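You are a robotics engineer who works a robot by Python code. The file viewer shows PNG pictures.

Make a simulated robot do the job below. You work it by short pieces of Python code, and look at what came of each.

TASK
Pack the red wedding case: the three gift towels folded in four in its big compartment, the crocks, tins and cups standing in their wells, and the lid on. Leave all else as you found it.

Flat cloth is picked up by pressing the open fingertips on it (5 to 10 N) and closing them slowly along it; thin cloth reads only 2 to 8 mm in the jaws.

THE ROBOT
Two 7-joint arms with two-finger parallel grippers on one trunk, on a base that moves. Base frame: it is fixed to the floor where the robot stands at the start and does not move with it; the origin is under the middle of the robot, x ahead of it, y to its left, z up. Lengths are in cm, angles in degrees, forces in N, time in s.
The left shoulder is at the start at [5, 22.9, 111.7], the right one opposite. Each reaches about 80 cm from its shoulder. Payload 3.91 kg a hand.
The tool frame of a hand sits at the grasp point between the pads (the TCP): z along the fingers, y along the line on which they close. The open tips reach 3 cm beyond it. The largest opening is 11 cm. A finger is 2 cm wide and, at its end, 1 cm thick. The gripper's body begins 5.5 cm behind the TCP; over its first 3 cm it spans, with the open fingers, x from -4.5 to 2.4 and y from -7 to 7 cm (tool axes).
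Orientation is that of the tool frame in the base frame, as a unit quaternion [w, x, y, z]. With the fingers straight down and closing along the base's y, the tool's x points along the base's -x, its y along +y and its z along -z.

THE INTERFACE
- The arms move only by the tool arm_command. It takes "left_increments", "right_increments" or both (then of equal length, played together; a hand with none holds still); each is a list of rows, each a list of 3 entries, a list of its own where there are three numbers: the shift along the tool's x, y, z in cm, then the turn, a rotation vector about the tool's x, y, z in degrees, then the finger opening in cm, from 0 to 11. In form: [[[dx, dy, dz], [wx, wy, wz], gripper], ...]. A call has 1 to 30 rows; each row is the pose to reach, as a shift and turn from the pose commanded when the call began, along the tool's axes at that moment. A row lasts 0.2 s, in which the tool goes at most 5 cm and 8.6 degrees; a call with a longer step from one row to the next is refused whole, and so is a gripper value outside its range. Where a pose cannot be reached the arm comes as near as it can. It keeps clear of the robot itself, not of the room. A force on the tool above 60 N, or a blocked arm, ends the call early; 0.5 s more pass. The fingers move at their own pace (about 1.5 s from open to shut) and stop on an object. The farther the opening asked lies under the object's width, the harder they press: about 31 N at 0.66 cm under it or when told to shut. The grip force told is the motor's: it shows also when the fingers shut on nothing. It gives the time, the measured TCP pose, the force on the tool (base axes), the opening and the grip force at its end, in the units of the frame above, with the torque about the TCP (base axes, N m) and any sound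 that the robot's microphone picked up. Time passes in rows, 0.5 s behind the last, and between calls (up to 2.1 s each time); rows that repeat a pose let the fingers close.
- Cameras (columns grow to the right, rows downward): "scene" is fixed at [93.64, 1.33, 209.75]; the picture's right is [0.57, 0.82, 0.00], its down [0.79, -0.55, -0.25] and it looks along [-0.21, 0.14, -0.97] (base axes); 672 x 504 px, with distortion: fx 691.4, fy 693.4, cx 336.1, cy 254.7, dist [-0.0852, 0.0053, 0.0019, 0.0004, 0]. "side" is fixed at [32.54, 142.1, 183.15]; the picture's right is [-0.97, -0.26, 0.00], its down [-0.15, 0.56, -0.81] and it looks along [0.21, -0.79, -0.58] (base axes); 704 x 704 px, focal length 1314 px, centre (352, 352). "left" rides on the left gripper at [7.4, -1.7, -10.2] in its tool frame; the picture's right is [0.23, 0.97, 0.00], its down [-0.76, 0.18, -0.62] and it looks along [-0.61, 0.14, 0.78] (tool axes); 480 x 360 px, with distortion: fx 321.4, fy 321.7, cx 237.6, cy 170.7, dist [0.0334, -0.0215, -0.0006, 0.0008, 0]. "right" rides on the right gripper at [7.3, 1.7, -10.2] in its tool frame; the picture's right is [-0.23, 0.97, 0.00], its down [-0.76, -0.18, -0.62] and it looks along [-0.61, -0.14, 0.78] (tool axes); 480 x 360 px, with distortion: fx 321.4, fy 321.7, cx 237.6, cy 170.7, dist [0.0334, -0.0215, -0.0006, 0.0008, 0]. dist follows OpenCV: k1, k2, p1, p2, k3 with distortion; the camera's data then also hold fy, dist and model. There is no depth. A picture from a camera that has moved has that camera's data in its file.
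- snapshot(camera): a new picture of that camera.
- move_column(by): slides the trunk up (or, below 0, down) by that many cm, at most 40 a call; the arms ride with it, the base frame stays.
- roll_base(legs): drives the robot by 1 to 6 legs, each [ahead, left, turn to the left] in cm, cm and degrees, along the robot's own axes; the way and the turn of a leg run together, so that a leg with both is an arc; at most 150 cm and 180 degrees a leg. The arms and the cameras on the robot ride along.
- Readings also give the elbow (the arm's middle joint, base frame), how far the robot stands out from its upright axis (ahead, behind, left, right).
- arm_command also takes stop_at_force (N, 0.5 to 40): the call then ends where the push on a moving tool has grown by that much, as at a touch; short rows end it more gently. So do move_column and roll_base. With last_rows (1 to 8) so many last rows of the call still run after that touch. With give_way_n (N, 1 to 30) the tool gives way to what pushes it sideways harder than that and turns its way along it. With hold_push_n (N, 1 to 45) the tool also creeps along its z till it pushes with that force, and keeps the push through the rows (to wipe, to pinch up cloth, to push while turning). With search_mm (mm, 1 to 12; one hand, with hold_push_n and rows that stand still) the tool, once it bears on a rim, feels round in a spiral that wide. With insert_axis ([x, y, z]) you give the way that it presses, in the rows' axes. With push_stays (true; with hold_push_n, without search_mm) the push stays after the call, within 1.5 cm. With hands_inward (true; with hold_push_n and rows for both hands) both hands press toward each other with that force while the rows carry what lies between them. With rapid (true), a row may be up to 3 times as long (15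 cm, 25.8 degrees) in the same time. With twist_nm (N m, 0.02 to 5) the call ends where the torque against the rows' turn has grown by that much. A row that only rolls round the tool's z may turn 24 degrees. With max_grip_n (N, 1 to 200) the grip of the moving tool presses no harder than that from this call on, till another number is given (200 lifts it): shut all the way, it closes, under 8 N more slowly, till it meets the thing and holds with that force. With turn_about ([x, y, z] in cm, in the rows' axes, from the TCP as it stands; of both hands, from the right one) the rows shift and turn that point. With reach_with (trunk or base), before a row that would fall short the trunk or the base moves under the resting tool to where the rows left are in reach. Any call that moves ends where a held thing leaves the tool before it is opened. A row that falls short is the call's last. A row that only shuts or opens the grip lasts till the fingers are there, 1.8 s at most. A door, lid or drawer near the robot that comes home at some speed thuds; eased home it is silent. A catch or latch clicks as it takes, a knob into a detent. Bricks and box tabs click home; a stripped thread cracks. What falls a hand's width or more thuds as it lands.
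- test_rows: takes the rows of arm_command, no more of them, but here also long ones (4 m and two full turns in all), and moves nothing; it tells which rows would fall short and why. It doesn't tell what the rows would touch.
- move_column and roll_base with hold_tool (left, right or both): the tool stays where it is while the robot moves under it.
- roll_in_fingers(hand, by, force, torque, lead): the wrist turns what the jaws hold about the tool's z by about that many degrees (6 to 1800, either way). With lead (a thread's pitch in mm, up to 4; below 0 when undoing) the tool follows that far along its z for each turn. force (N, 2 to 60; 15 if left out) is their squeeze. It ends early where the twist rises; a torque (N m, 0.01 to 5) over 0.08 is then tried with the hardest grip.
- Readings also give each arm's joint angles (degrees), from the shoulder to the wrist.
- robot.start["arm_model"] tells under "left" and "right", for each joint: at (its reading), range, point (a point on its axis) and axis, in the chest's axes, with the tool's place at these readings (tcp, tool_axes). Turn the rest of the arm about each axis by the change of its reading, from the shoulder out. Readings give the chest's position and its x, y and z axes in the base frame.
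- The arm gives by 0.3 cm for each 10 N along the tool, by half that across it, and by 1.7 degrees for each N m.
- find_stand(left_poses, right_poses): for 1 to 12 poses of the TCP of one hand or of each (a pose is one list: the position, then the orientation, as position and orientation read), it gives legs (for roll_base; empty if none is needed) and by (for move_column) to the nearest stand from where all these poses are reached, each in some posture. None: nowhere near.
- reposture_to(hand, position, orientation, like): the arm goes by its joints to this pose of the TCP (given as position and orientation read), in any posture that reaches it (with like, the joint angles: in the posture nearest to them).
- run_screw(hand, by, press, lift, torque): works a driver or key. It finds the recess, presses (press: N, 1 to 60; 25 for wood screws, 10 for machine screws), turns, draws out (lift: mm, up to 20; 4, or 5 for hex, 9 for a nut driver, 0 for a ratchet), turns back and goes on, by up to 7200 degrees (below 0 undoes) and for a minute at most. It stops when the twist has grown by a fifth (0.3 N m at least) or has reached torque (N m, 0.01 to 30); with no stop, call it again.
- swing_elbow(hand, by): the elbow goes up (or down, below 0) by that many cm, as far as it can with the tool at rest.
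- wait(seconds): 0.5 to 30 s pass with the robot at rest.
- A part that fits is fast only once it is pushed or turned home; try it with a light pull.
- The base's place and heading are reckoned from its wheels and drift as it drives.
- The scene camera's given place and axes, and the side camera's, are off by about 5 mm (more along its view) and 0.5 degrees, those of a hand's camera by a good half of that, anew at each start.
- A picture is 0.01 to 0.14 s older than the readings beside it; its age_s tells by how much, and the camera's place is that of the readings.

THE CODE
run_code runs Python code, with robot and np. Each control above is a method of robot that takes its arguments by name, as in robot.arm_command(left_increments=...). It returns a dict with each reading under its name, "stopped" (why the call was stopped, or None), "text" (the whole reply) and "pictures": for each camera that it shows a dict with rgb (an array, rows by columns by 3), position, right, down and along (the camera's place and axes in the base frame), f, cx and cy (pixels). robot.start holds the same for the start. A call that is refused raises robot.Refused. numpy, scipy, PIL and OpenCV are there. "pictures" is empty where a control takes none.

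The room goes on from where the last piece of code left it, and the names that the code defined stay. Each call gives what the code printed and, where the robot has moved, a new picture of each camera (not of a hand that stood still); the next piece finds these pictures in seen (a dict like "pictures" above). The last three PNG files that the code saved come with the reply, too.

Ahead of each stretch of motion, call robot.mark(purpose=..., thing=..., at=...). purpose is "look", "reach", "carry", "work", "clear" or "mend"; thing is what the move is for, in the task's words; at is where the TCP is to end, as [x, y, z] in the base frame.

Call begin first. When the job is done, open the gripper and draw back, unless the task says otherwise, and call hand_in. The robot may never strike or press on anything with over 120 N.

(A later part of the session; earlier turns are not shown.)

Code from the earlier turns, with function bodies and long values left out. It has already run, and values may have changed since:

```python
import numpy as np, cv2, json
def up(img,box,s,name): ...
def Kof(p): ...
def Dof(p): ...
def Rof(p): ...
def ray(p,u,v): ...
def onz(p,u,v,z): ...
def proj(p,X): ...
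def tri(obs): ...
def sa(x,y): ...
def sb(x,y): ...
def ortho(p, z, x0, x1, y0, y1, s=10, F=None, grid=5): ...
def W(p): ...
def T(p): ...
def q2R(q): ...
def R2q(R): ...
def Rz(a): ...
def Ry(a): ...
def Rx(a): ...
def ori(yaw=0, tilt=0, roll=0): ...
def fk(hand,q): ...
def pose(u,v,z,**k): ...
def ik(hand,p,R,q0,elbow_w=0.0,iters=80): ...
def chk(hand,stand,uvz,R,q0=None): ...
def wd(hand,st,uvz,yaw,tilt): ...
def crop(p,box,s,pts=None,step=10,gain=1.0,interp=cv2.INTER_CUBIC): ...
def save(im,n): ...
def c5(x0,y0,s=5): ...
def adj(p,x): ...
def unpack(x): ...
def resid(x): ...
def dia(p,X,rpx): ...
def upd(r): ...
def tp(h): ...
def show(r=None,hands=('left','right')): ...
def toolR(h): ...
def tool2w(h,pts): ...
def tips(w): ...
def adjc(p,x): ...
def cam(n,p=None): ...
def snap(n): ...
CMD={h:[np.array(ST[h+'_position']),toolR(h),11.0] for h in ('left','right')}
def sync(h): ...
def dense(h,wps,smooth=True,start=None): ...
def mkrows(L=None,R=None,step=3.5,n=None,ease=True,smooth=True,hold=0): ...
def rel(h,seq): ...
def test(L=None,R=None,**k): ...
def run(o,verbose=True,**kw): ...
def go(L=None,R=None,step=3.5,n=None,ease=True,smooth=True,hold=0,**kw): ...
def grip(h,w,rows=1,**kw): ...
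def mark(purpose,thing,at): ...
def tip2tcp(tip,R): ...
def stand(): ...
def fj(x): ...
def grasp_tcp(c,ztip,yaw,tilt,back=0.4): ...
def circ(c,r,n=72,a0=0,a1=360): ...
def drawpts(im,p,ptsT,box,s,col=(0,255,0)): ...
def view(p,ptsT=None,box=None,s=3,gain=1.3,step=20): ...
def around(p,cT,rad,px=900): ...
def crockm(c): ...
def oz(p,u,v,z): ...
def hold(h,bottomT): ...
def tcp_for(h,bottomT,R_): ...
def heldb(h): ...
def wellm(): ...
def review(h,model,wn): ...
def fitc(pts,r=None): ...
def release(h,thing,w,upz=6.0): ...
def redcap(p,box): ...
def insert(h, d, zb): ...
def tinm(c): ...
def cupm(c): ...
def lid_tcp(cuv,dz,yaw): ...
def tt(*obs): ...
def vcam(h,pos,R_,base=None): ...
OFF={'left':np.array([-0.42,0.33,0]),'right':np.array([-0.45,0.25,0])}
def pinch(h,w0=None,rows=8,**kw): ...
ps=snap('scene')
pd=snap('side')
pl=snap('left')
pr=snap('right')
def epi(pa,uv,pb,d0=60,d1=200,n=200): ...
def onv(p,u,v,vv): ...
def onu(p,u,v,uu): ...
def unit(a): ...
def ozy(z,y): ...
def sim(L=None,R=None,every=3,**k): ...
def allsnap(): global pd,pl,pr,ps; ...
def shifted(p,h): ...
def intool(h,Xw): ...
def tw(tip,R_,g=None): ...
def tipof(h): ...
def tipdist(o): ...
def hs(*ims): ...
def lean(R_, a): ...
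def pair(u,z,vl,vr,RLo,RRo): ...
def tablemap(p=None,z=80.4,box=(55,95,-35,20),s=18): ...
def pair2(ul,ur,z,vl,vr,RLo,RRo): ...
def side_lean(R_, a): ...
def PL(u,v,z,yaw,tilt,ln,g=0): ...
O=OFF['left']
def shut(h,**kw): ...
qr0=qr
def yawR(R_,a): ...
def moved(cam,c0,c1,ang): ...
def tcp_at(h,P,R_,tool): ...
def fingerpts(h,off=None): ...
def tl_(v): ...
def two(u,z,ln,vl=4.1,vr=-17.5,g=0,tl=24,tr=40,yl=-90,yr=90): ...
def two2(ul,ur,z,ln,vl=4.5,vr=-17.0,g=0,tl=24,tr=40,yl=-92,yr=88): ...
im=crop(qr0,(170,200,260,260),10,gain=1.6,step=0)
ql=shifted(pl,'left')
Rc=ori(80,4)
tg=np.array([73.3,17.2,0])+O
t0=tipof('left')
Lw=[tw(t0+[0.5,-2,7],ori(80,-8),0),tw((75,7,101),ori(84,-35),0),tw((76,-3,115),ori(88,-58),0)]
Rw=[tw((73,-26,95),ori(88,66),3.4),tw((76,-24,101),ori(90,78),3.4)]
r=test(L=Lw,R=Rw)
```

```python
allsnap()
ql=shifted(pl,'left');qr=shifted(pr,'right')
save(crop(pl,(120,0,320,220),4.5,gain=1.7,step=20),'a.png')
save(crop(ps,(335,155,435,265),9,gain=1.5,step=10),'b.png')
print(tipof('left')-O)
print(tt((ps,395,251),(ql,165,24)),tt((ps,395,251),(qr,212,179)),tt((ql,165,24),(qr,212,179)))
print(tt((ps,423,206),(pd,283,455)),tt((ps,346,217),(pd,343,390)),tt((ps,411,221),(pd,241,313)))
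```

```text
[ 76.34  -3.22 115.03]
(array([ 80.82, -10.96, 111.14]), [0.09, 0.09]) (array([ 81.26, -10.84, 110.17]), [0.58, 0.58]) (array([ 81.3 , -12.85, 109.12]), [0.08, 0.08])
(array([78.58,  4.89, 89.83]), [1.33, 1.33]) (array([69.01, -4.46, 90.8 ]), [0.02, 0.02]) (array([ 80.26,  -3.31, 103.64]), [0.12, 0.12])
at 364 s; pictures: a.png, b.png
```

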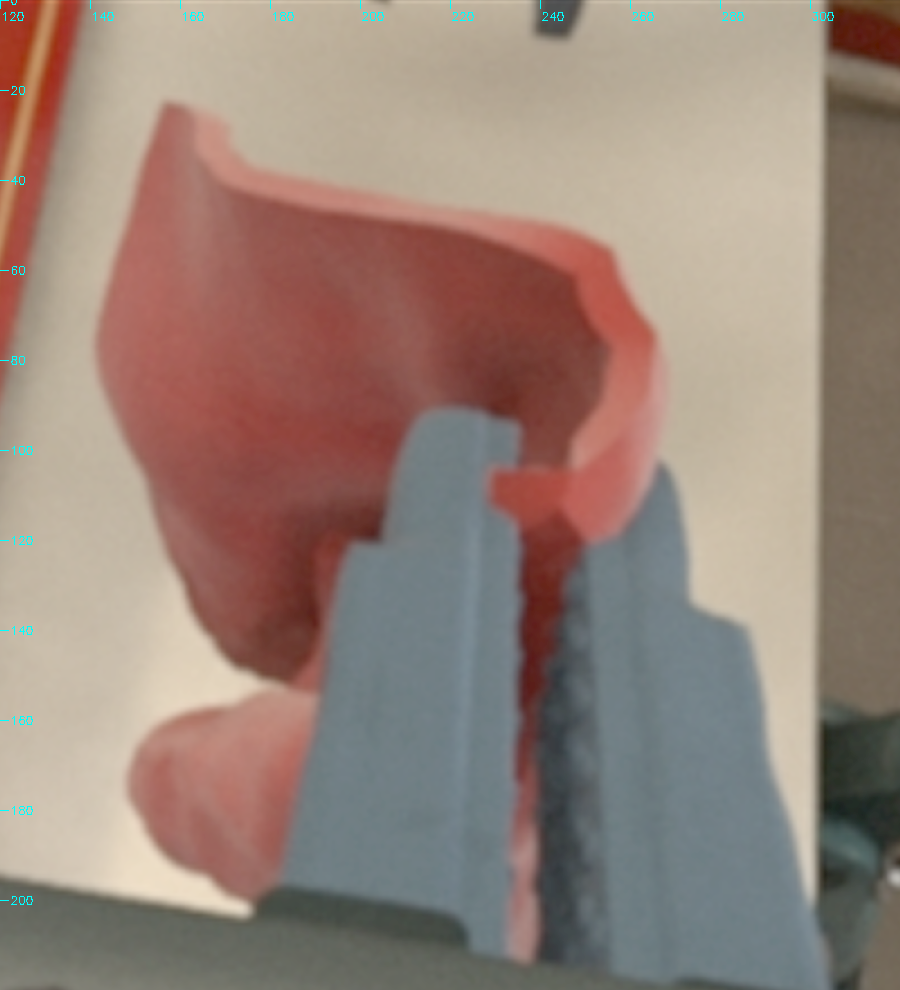

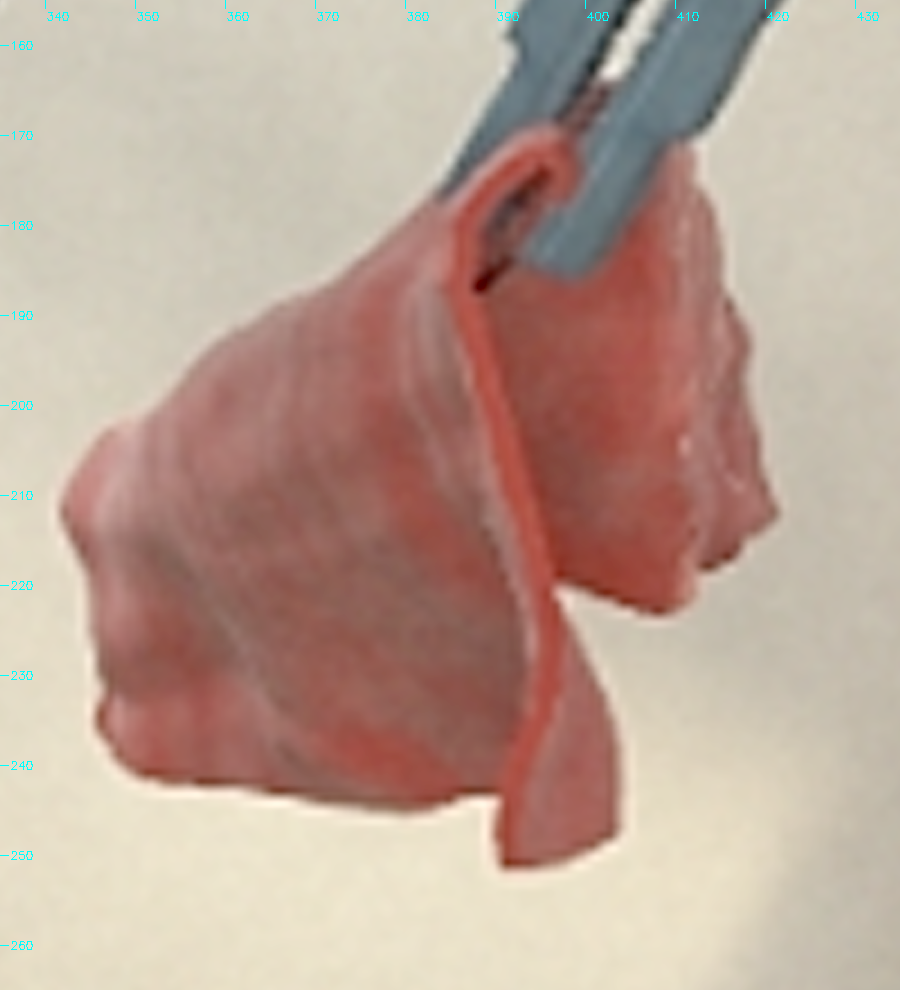

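```python
allsnap()
ql=shifted(pl,'left');qr=shifted(pr,'right')
save(hs(crop(pl,(120,0,300,160),5,gain=1.7,step=20),crop(pr,(170,40,330,200),5,gain=1.7,step=20)),'a.png')
save(hs(crop(ps,(335,155,435,265),8,gain=1.5,step=10),crop(pd,(200,200,310,365),5.33,gain=1.5,step=10)),'b.png')
```

```text
at 367 s; pictures: a.png, b.png
```

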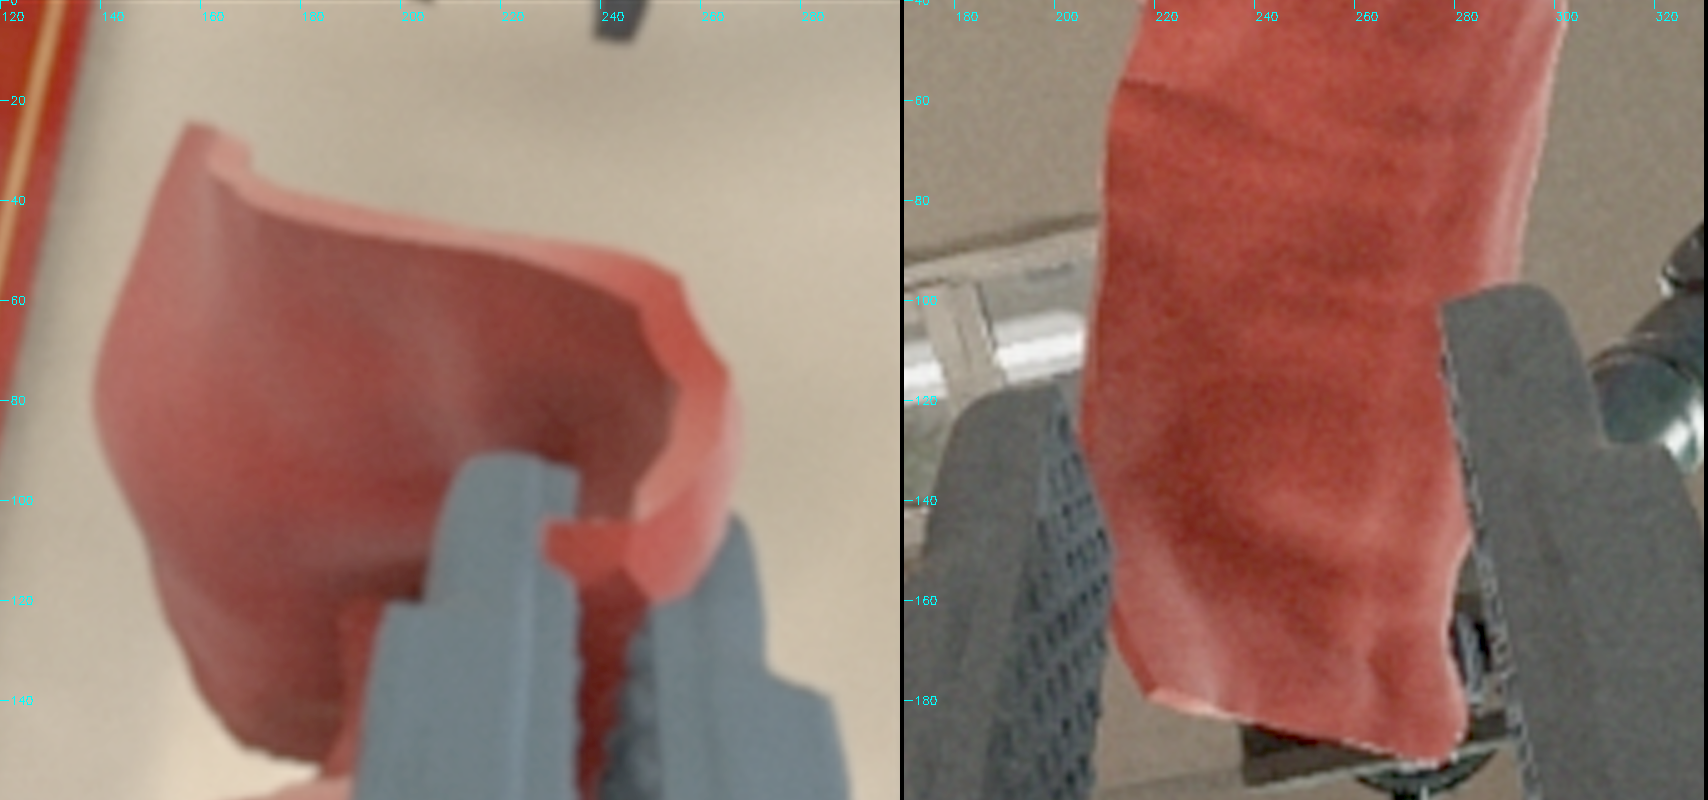

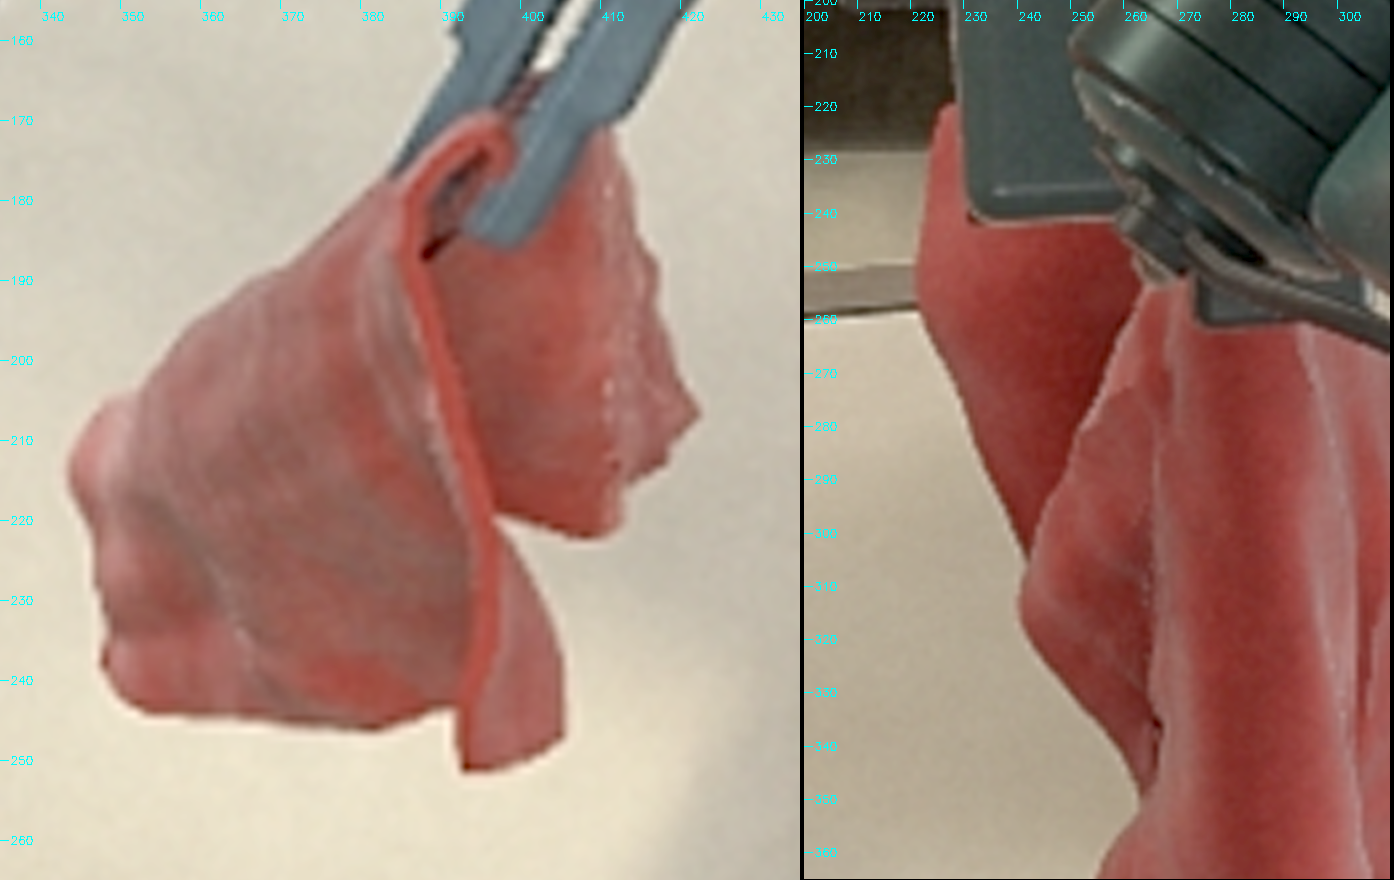

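```python
X,res=tt((ps,393,251),(ql,162,25),(pd,227,220));print('X',X,res,tt((ps,393,251),(ql,162,25)),tt((ps,393,251),(pd,227,220)),tt((ps,393,251),(qr,219,179)))
E1=tt((ps,405.5,246),(ql,139,78),(pd,221,255));print('side edge',E1)
def best(pa,uv,pb,poly,d0,d1):
    P=epi(pa,uv,pb,d0,d1,600);px=proj(pb,W(P));poly=np.array(poly,float)
    s=np.linspace(0,len(poly)-1,300);C=np.stack([np.interp(s,np.arange(len(poly)),poly[:,i]) for i in (0,1)],1)
    d=np.linalg.norm(px[:,None]-C[None],axis=2);i,j=np.unravel_index(d.argmin(),d.shape);return P[i].round(2),round(d.min(),1)
top=[(393,251),(394,240),(396,228),(394,215),(390,200),(386,185),(389,175)]
for uv in [(167,36),(180,42),(200,46),(225,49),(250,56)]: print(uv,best(ql,uv,ps,top,10,35))
side=[(393,251),(400,250),(405.5,246),(405,235),(401,226),(397,220)]
for uv in [(150,45),(143,62),(139,78),(148,105)]: print(uv,best(ql,uv,ps,side,10,35),best(ql,uv,pd,[(227,220),(224,224),(221,255),(230,275),(242,305)],10,35))
```

```text
X [ 80.79 -11.03 110.94] [0.32, 0.33, 0.03] (array([ 80.79, -11.03, 110.98]), [0.32, 0.32]) (array([ 80.62, -11.07, 110.89]), [0.15, 0.15]) (array([ 80.79, -10.96, 110.25]), [0.36, 0.36])
side edge (array([ 81.93,  -8.61, 108.12]), [0.36, 0.46, 0.16])
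(167, 36) (array([ 80.78, -10.82, 110.26]), np.float64(2.4))
(180, 42) (array([ 79.8 ,  -9.65, 111.35]), np.float64(0.0))
(200, 46) (array([ 78.51,  -7.6 , 113.81]), np.float64(0.0))
(225, 49) (array([ 77.28,  -6.53, 115.23]), np.float64(0.1))
(250, 56) (array([ 76.19,  -5.61, 116.19]), np.float64(0.0))
(150, 45) (array([ 81.63,  -9.52, 110.69]), np.float64(0.0)) (array([ 81.39,  -8.51, 111.95]), np.float64(1.1))
(143, 62) (array([ 82.05,  -8.96, 109.62]), np.float64(2.9)) (array([ 81.29,  -6.29, 113.33]), np.float64(0.0))
(139, 78) (array([ 82.34,  -8.51, 108.4 ]), np.float64(5.2)) (array([ 81.61,  -6.2 , 111.95]), np.float64(0.1))
(148, 105) (array([ 81.82,  -7.95, 105.94]), np.float64(2.3)) (array([ 81.53,  -6.95, 107.75]), np.float64(0.1))
at 367 s; pictures: none, as the robot has not moved
```

```python
X=np.array([80.72,-11.0,110.8])
Rr=ozy((-0.03,0.97,-0.22),(-0.90,-0.13,-0.40))
g=tcp_at('right',X,Rr,(0.2,0,0.4))
Rw=[(g-6*T(Rr[:,2])+[0,0,-0.8],Rr,3.4),(g,Rr,3.4)]
sim(R=Rw,every=4);r=test(R=Rw)
if 'every row' in r['text']:
    mark('reach','red towel',g)
    go(R=Rw,step=2.4)
    allsnap()
    save(hs(crop(pl,(80,0,300,160),4.2,gain=1.7,step=20),crop(pr,(150,40,350,220),4.2,gain=1.7,step=20)),'a.png')
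    save(crop(ps,(335,175,435,305),7,gain=1.5,step=10),'b.png')
```

```text
r 3 [ 80. -19. 111.] q [ 50.  38. -40.  98. -58.  65. 104.] el [ 57. -53. 104.] wr [ 81. -38. 115.] 0.0 0.0
r 6 [ 80. -11. 111.] q [ 53.  29. -46.  98. -66.  58. 105.] el [ 60. -49. 104.] wr [ 81. -30. 115.] 0.0 0.0
test 7 rows: every row is in reach
right T [ 80.1  -11.16 111.06] F [-1.36 -0.81 -3.7 ] w 3.3 gf 0.0 q [ 50.  27. -42.  98. -70.  61. 107.] elb [ 60. -47. 102.]
t 369.7 chest [ 34.12 -10.53 119.39] base [35.18, 4.64, 21.5]
  | right joints allow a turn about the tool's z of: [150.0, -280.0]
at 370 s; pictures: scene, right, side, a.png, b.png
```

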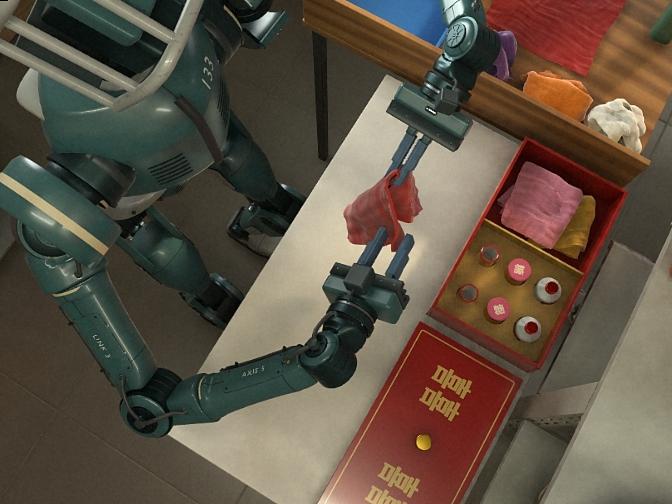

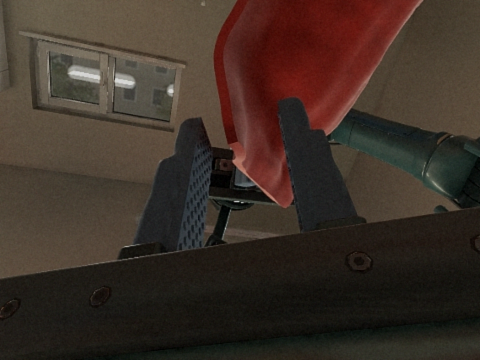

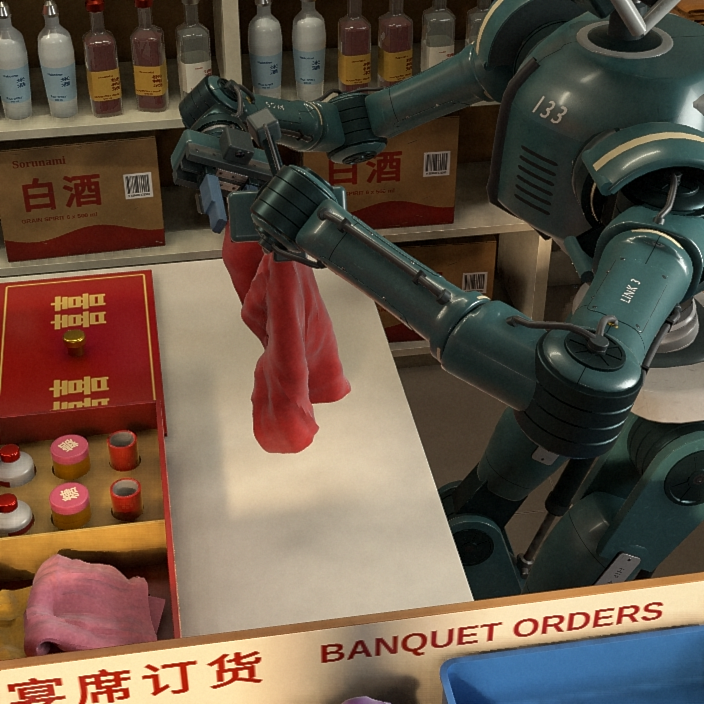

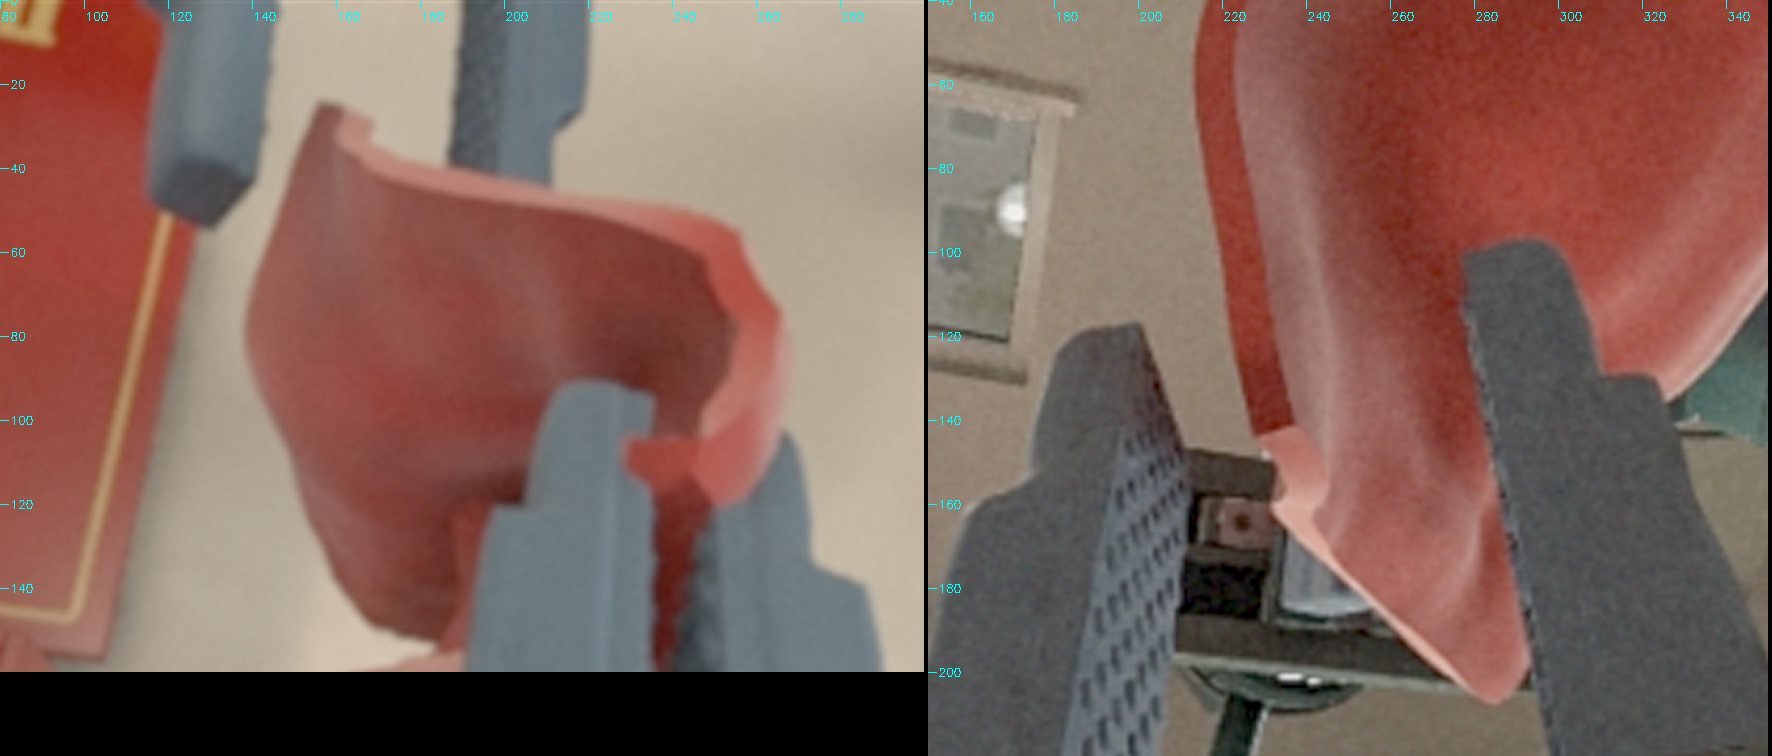

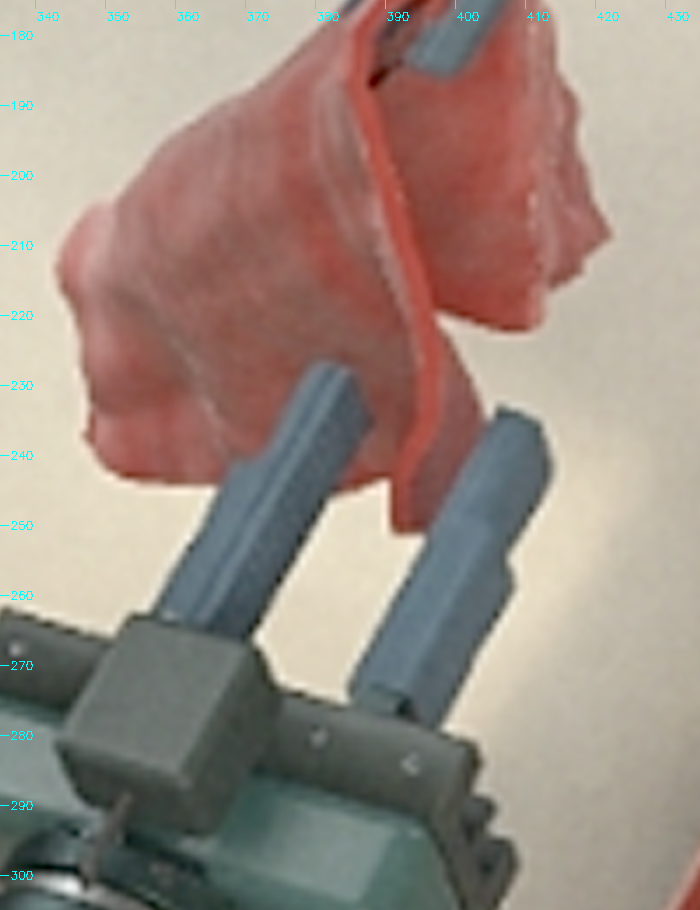

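```python
p0=T(CMD['right'][0]);R_=CMD['right'][1]
p1=p0+T(R_@np.array([0,0,0.3]))
run({'right':[(W(p1),R_,2.4),(W(p1),R_,0.0),(W(p1),R_,0.0)]},max_grip_n=200)
for yl,tl in ((88,-35),(80,-40)):
    seq=[two2(68,68,107,0,yl=yl,tl=tl),two2(65.8,65.8,104.6,0,yl=yl,tl=tl),two2(72,72,97,0,yl=yl,tl=tl),two2(85.5,85.5,87.6,0,yl=yl,tl=tl),two2(76.5,75,89,13,yl=yl,tl=tl),two2(70.2,67.8,82.0,23,yl=yl,tl=tl)]
    sim(L=[a for a,b in seq],every=3);print()
```

```text
right T [ 80.05 -10.87 111.04] F [-1.41 -0.68 -3.7 ] w 0.29 gf 31.1 q [ 50.  26. -42.  98. -70.  61. 107.] elb [ 60. -47. 102.]
t 370.9 chest [ 34.12 -10.54 119.39] base [35.18, 4.64, 21.5]
  | right joints allow a turn about the tool's z of: [150.0, -280.0]
l 2 [ 71.   5. 112.] q [102.  74. -89. 123. 128. -65. 136.] el [ 52.  41. 122.] wr [ 72.  18. 126.] 0.0 0.0
l 5 [ 67.   6. 105.] q [ 109.   78. -107.  134.  115.  -60.  140.] el [ 50.  42. 121.] wr [ 67.  17. 121.] 0.0 0.1
l 8 [75.  6. 97.] q [ 85.  67. -97. 115. 110. -55. 129.] el [ 56.  39. 118.] wr [ 75.  17. 113.] 0.0 0.0
l 11 [85.  6. 90.] q [ 65.  50. -77.  86. 106. -64. 116.] el [ 61.  34. 111.] wr [ 85.  17. 106.] 0.0 0.0
l 14 [78.  6. 91.] q [ 61.  64. -79. 111.  93. -49. 126.] el [ 55.  39. 112.] wr [ 75.  17. 107.] 0.0 0.0
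l 17 [70.  6. 86.] q [  2.  61. -31. 126.  63. -49. 125.] el [ 44.  39. 103.] wr [ 65.  17. 101.] 0.0 0.0
l 18 [69.  6. 84.] q [ -8.  53. -21. 125.  59. -53. 118.] el [ 41.  36. 100.] wr [64. 17. 99.] 0.0 0.0

l 2 [ 71.   5. 112.] q [ 75.  71. -61. 120. 127. -72. 133.] el [ 53.  40. 117.] wr [ 73.  19. 125.] 0.0 0.0
l 5 [ 67.   6. 105.] q [ 76.  78. -74. 130. 119. -66. 128.] el [ 50.  42. 118.] wr [ 69.  18. 119.] 0.0 0.0
l 8 [75.  6. 97.] q [ 64.  65. -73. 109. 112. -65. 117.] el [ 55.  39. 113.] wr [ 77.  18. 111.] 0.0 0.0
l 11 [85.  6. 90.] q [ 58.  47. -67.  79. 108. -73. 104.] el [ 61.  32. 108.] wr [ 87.  18. 105.] 0.0 0.0
l 14 [78.  6. 91.] q [ 51.  61. -66. 105. 101. -57. 109.] el [ 55.  38. 110.] wr [ 78.  18. 106.] 0.0 0.0
l 17 [70.  6. 86.] q [ 38.  71. -71. 121.  83. -35. 112.] el [ 49.  40. 111.] wr [ 67.  18. 100.] 0.0 0.0
l 18 [70.  6. 84.] q [ 35.  71. -73. 121.  79. -31. 113.] el [ 49.  40. 110.] wr [66. 18. 98.] 0.0 0.0
at 371 s; pictures: scene, right, side
```

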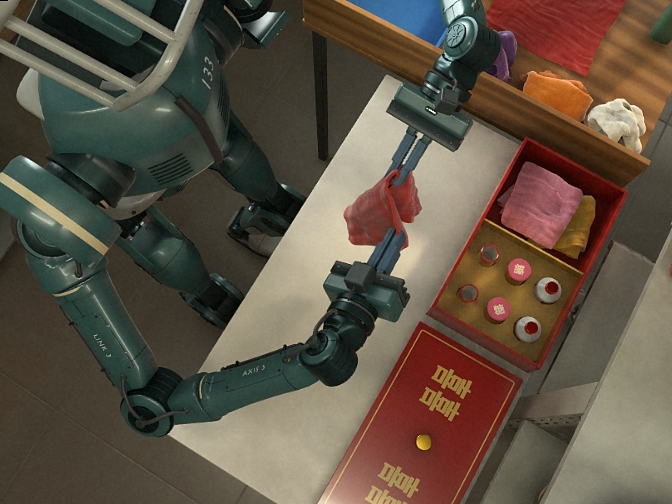

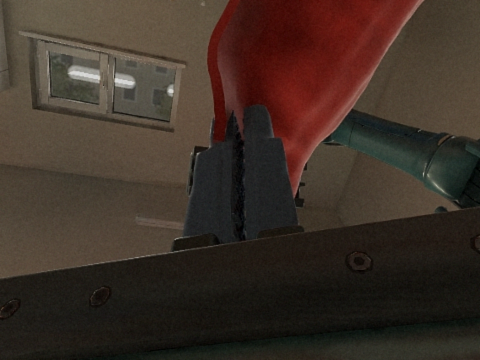

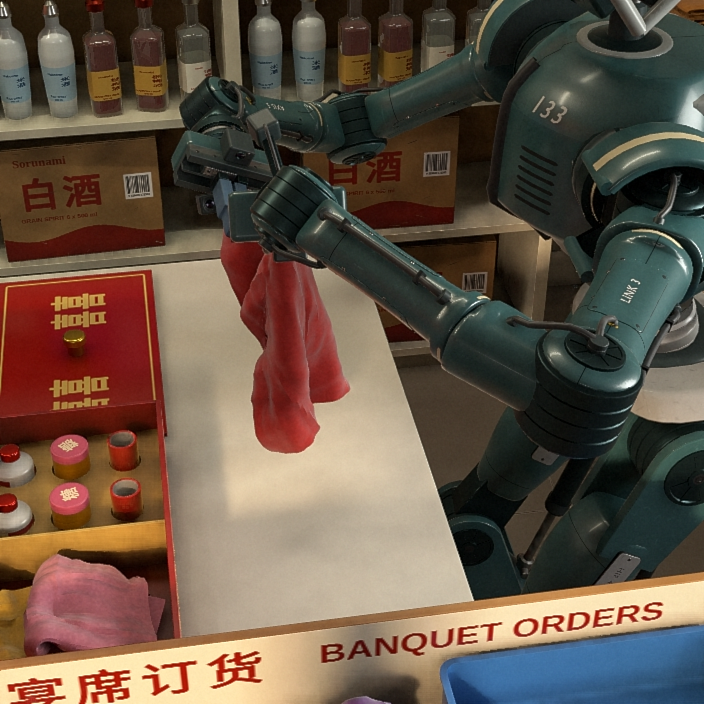

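```python
Rw=[tw((79.8,-10,115),ori(90,48),0),tw((79.3,-11.5,118.5),ori(90,18),0)]
Lw=[tw((76.8,-3.2,113.5),ori(88,-62),0),tw((77.5,-5.5,112.5),ori(88,-66),0)]
print(tipdist(mkrows(Lw,Rw,step=3)))
L2=[tw((77.5,-1.5,110),ori(88,-68),3.4),tw((77,4,104),ori(90,-74),3.4),tw((77,3,99),ori(90,-80),3.4)]
R2=[tw((79,-12.5,118.7),ori(90,12),0),tw((79,-13.5,119),ori(90,7),0),tw((79,-14,119),ori(90,5),0)]
sim(L=Lw+L2,R=Rw+R2,every=4);r=test(L=Lw+L2,R=Rw+R2)
if 'every row' in r['text']:
    mark('work','red towel',Rw[-1][0])
    go(L=Lw,R=Rw,step=3)
    mark('clear','red towel',L2[-1][0])
    grip('left',3.4,verbose=False)
    go(L=L2,R=R2,step=2.6,hold=2)
    allsnap()
    save(crop(pd,(140,100,380,460),2.8,gain=1.5,step=20),'b.png')
    save(crop(ps,(300,180,470,370),5,gain=1.4,step=10),'c.png')
    save(crop(pl,(60,0,420,260),3,gain=1.6,step=20),'a.png')
```

```text
[7.7 7.5 7.3 7.2 7.2 7.3 7.5 7.8 8.  8.1 8.3 8.5 8.7]
l 3 [ 77.  -0. 116.] q [ 74.  60. -60. 112. 128. -61. 136.] el [ 58.  37. 116.] wr [ 77.  16. 125.] 0.0 0.0
l 7 [ 77.  -1. 115.] q [ 67.  58. -55. 111. 127. -60. 134.] el [ 58.  37. 114.] wr [ 78.  16. 123.] 0.0 0.0
l 11 [ 78.   1. 112.] q [ 48.  55. -36. 110. 123. -65. 130.] el [ 57.  36. 108.] wr [ 78.  18. 119.] 0.0 0.0
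l 15 [ 77.   7. 101.] q [ 14.  41.  -6. 102. 117. -79. 112.] el [49. 32. 97.] wr [ 77.  25. 105.] 0.0 0.0
l 16 [ 77.   6. 100.] q [ 12.  38.  -7. 100. 117. -79. 109.] el [48. 31. 96.] wr [ 77.  25. 103.] 0.0 0.0
r 3 [ 80. -12. 115.] q [ 96.  39. -89. 100. -45.  44. 122.] el [ 62. -53. 122.] wr [ 80. -28. 124.] 0.0 0.0
r 7 [ 80. -12. 119.] q [ 126.   27. -113.   92.  -33.   56.  135.] el [ 61. -47. 136.] wr [ 80. -24. 134.] 0.0 0.0
r 11 [ 79. -13. 122.] q [ 136.   13. -118.   82.  -36.   76.  141.] el [ 60. -40. 141.] wr [ 79. -17. 140.] 0.0 0.0
r 15 [ 79. -14. 122.] q [ 137.   11. -118.   79.  -38.   82.  141.] el [ 59. -39. 141.] wr [ 79. -16. 141.] 0.0 0.0
r 16 [ 79. -14. 122.] q [ 137.   11. -118.   79.  -39.   82.  142.] el [ 59. -39. 141.] wr [ 79. -16. 141.] 0.0 0.0
test 17 rows: every row is in reach
left T [ 77.54  -2.75 113.8 ] F [ 2.   -3.33  3.9 ] w 0.48 gf 30.9 q [ 86.  60. -81. 111. 141. -48. 122.] elb [ 58.  37. 119.]
right T [ 79.22 -12.45 121.21] F [-1.08  2.69 -4.6 ] w 0.29 gf 31.0 q [100.  16. -66.  83. -76. 101. 160.] elb [ 67. -42. 125.]
t 375.5 chest [ 34.13 -10.52 119.5 ] base [35.18, 4.64, 21.5]
  | left joints allow a turn about the tool's z of: [310.0, -60.0] | right joints allow a turn about the tool's z of: [10.0, -330.0]
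left T [77.    6.01 99.46] F [ 1.31 -0.49  0.6 ] w 3.39 gf 0.1 q [ 48.  68. -69. 100. 160. -54.  78.] elb [ 52.  39. 111.]
right T [ 78.91 -14.33 122.  ] F [ 0.13  0.05 -0.8 ] w 0.29 gf 30.7 q [116.  16. -86.  80. -65. 100. 155.] elb [ 65. -41. 133.]
t 379.1 chest [ 34.12 -10.53 119.55] base [35.18, 4.64, 21.5]
  | left joints allow a turn about the tool's z of: [280.0, -90.0] | right joints allow a turn about the tool's z of: [20.0, -330.0]
at 380 s; pictures: scene, right, left, side, b.png, c.png, a.png
```

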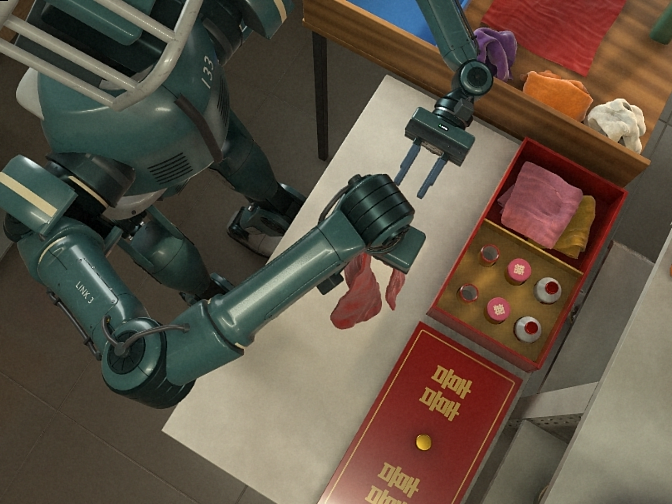

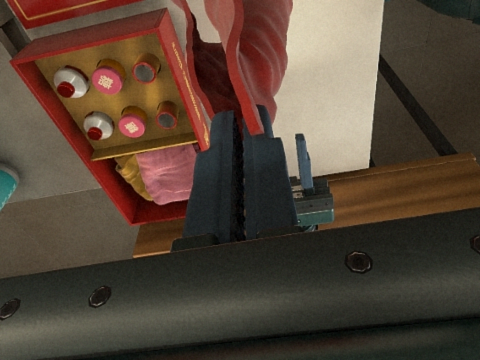

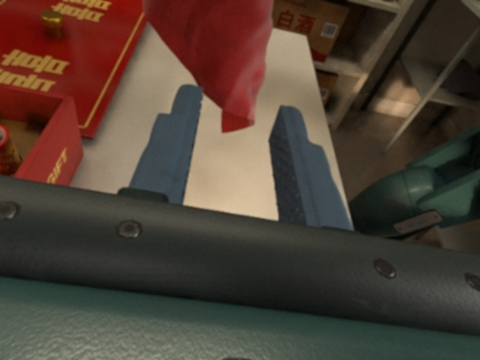

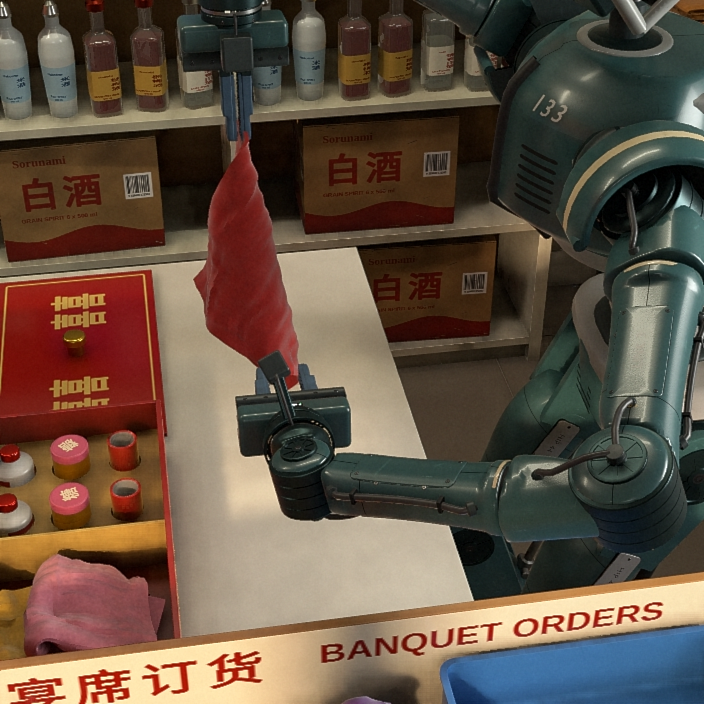

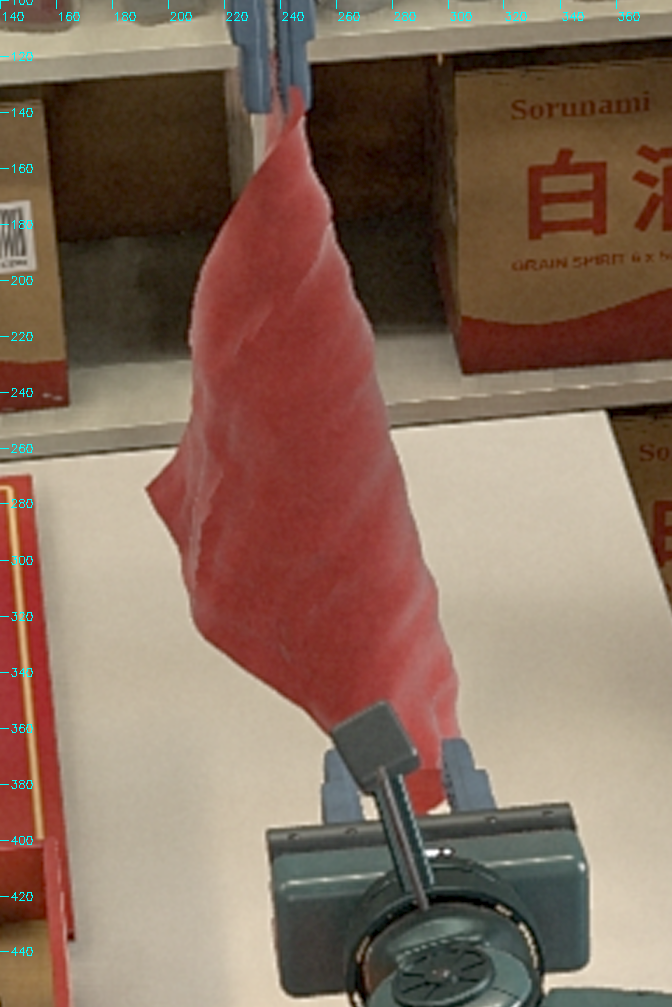

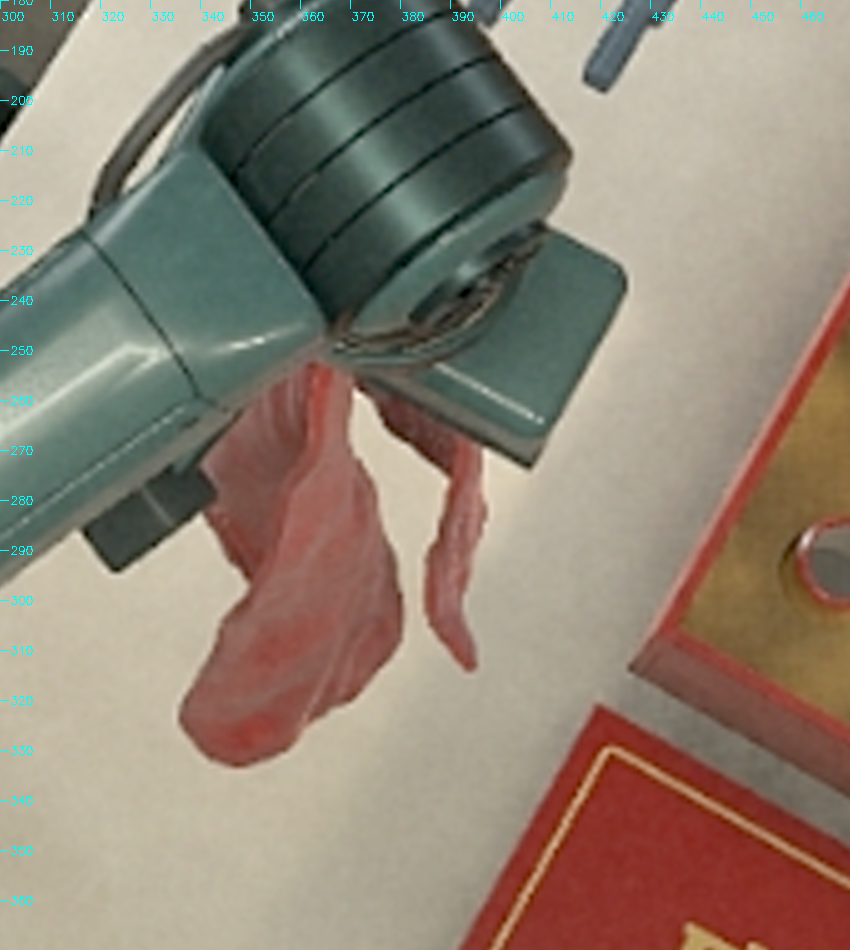

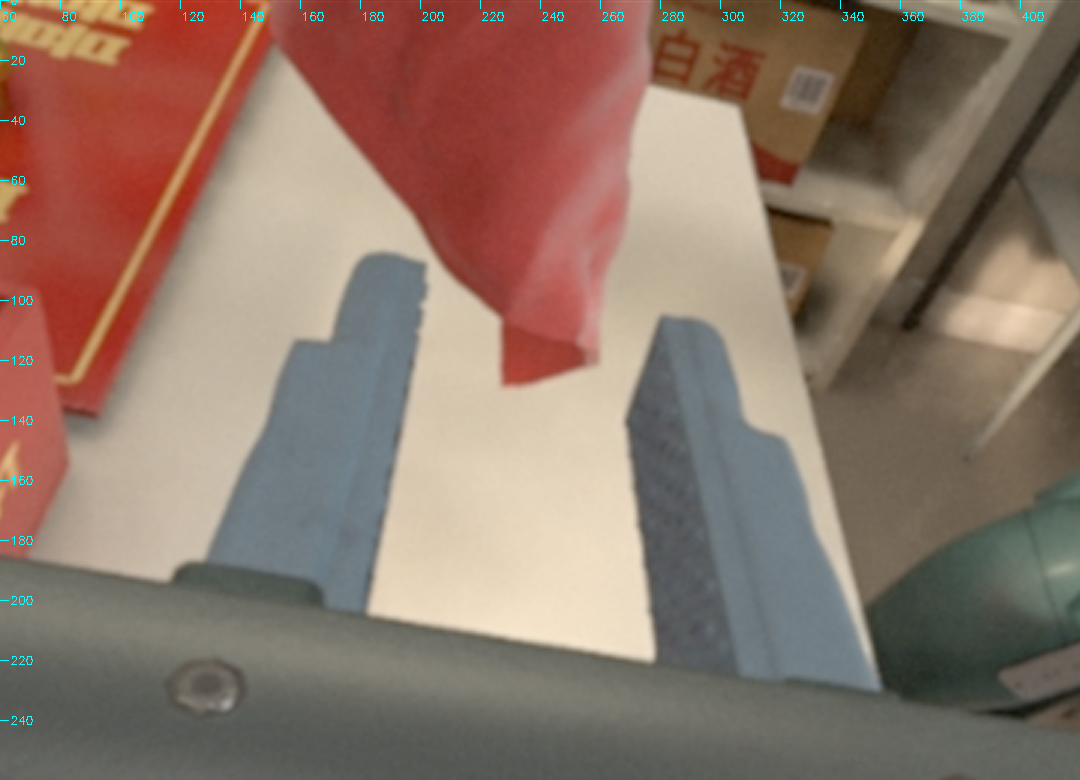

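```python
print(tt((pd,193,275),(ps,394,314)),tipof('right')-OFF['right'])
Rw=[tw((79.5,-14,119),side_lean(ori(160,0),-9),0),tw((80,-14,119),side_lean(ori(228,0),-12),0)]
Lw=[tw((77,3,100),ori(105,-88),3.4)]
sim(L=Lw,R=Rw,every=6);r=test(L=Lw,R=Rw)
if 'every row' in r['text']:
    mark('work','red towel',Rw[-1][0])
    go(L=Lw,R=Rw,step=3.0,hold=3)
    allsnap()
    save(crop(pd,(120,100,360,440),2.8,gain=1.5,step=20),'b.png')
    save(crop(ps,(300,180,470,370),5,gain=1.4,step=10),'c.png')
    save(crop(pl,(60,0,420,260),3,gain=1.6,step=20),'a.png')
```

```text
(array([ 84.97, -17.18, 100.38]), [0.16, 0.16]) [ 79.36 -14.32 119.01]
l 5 [ 77.   6. 100.] q [  8.  36.  -3. 103. 115. -76. 110.] el [47. 30. 95.] wr [ 75.  25. 102.] 0.0 0.0
l 11 [ 77.   6. 100.] q [  4.  33.   1. 106. 114. -73. 110.] el [45. 29. 94.] wr [ 74.  25. 102.] 0.0 0.0
l 17 [ 76.   6. 100.] q [  0.  31.   4. 109. 112. -70. 111.] el [43. 28. 93.] wr [ 72.  24. 101.] 0.0 0.0
l 20 [ 76.   6. 100.] q [ -1.  30.   5. 110. 111. -69. 111.] el [43. 27. 93.] wr [ 71.  24. 101.] 0.0 0.0
r 5 [ 79. -14. 122.] q [ 128.   15. -105.   80.  -50.   87.  111.] el [ 62. -41. 138.] wr [ 79. -17. 141.] 0.0 0.0
r 11 [ 80. -14. 122.] q [ 127.   17. -104.   80.  -50.   86.   68.] el [ 62. -42. 137.] wr [ 79. -18. 141.] 0.0 0.0
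r 17 [ 80. -15. 122.] q [ 126.   18. -102.   80.  -51.   86.   26.] el [ 62. -43. 137.] wr [ 80. -18. 141.] 0.0 0.0
r 20 [ 80. -15. 122.] q [ 125.   18. -102.   80.  -51.   85.    9.] el [ 62. -43. 137.] wr [ 80. -19. 141.] 0.0 0.0
test 21 rows: every row is in reach
left T [ 76.19   5.94 100.04] F [ 1.58 -0.39  0.  ] w 3.39 gf 0.0 q [  3.  57. -18. 110. 142. -46.  91.] elb [ 44.  37. 102.]
right T [ 79.88 -14.72 121.95] F [ 0.22  0.23 -1.1 ] w 0.29 gf 31.5 q [107.  18. -74.  80. -72. 102.  18.] elb [ 66. -43. 129.]
t 387.9 chest [ 34.12 -10.53 119.46] base [35.18, 4.64, 21.5]
  | left joints allow a turn about the tool's z of: [280.0, -90.0] | right joints allow a turn about the tool's z of: [160.0, -190.0]
at 389 s; pictures: scene, right, left, side, b.png, c.png, a.png
```

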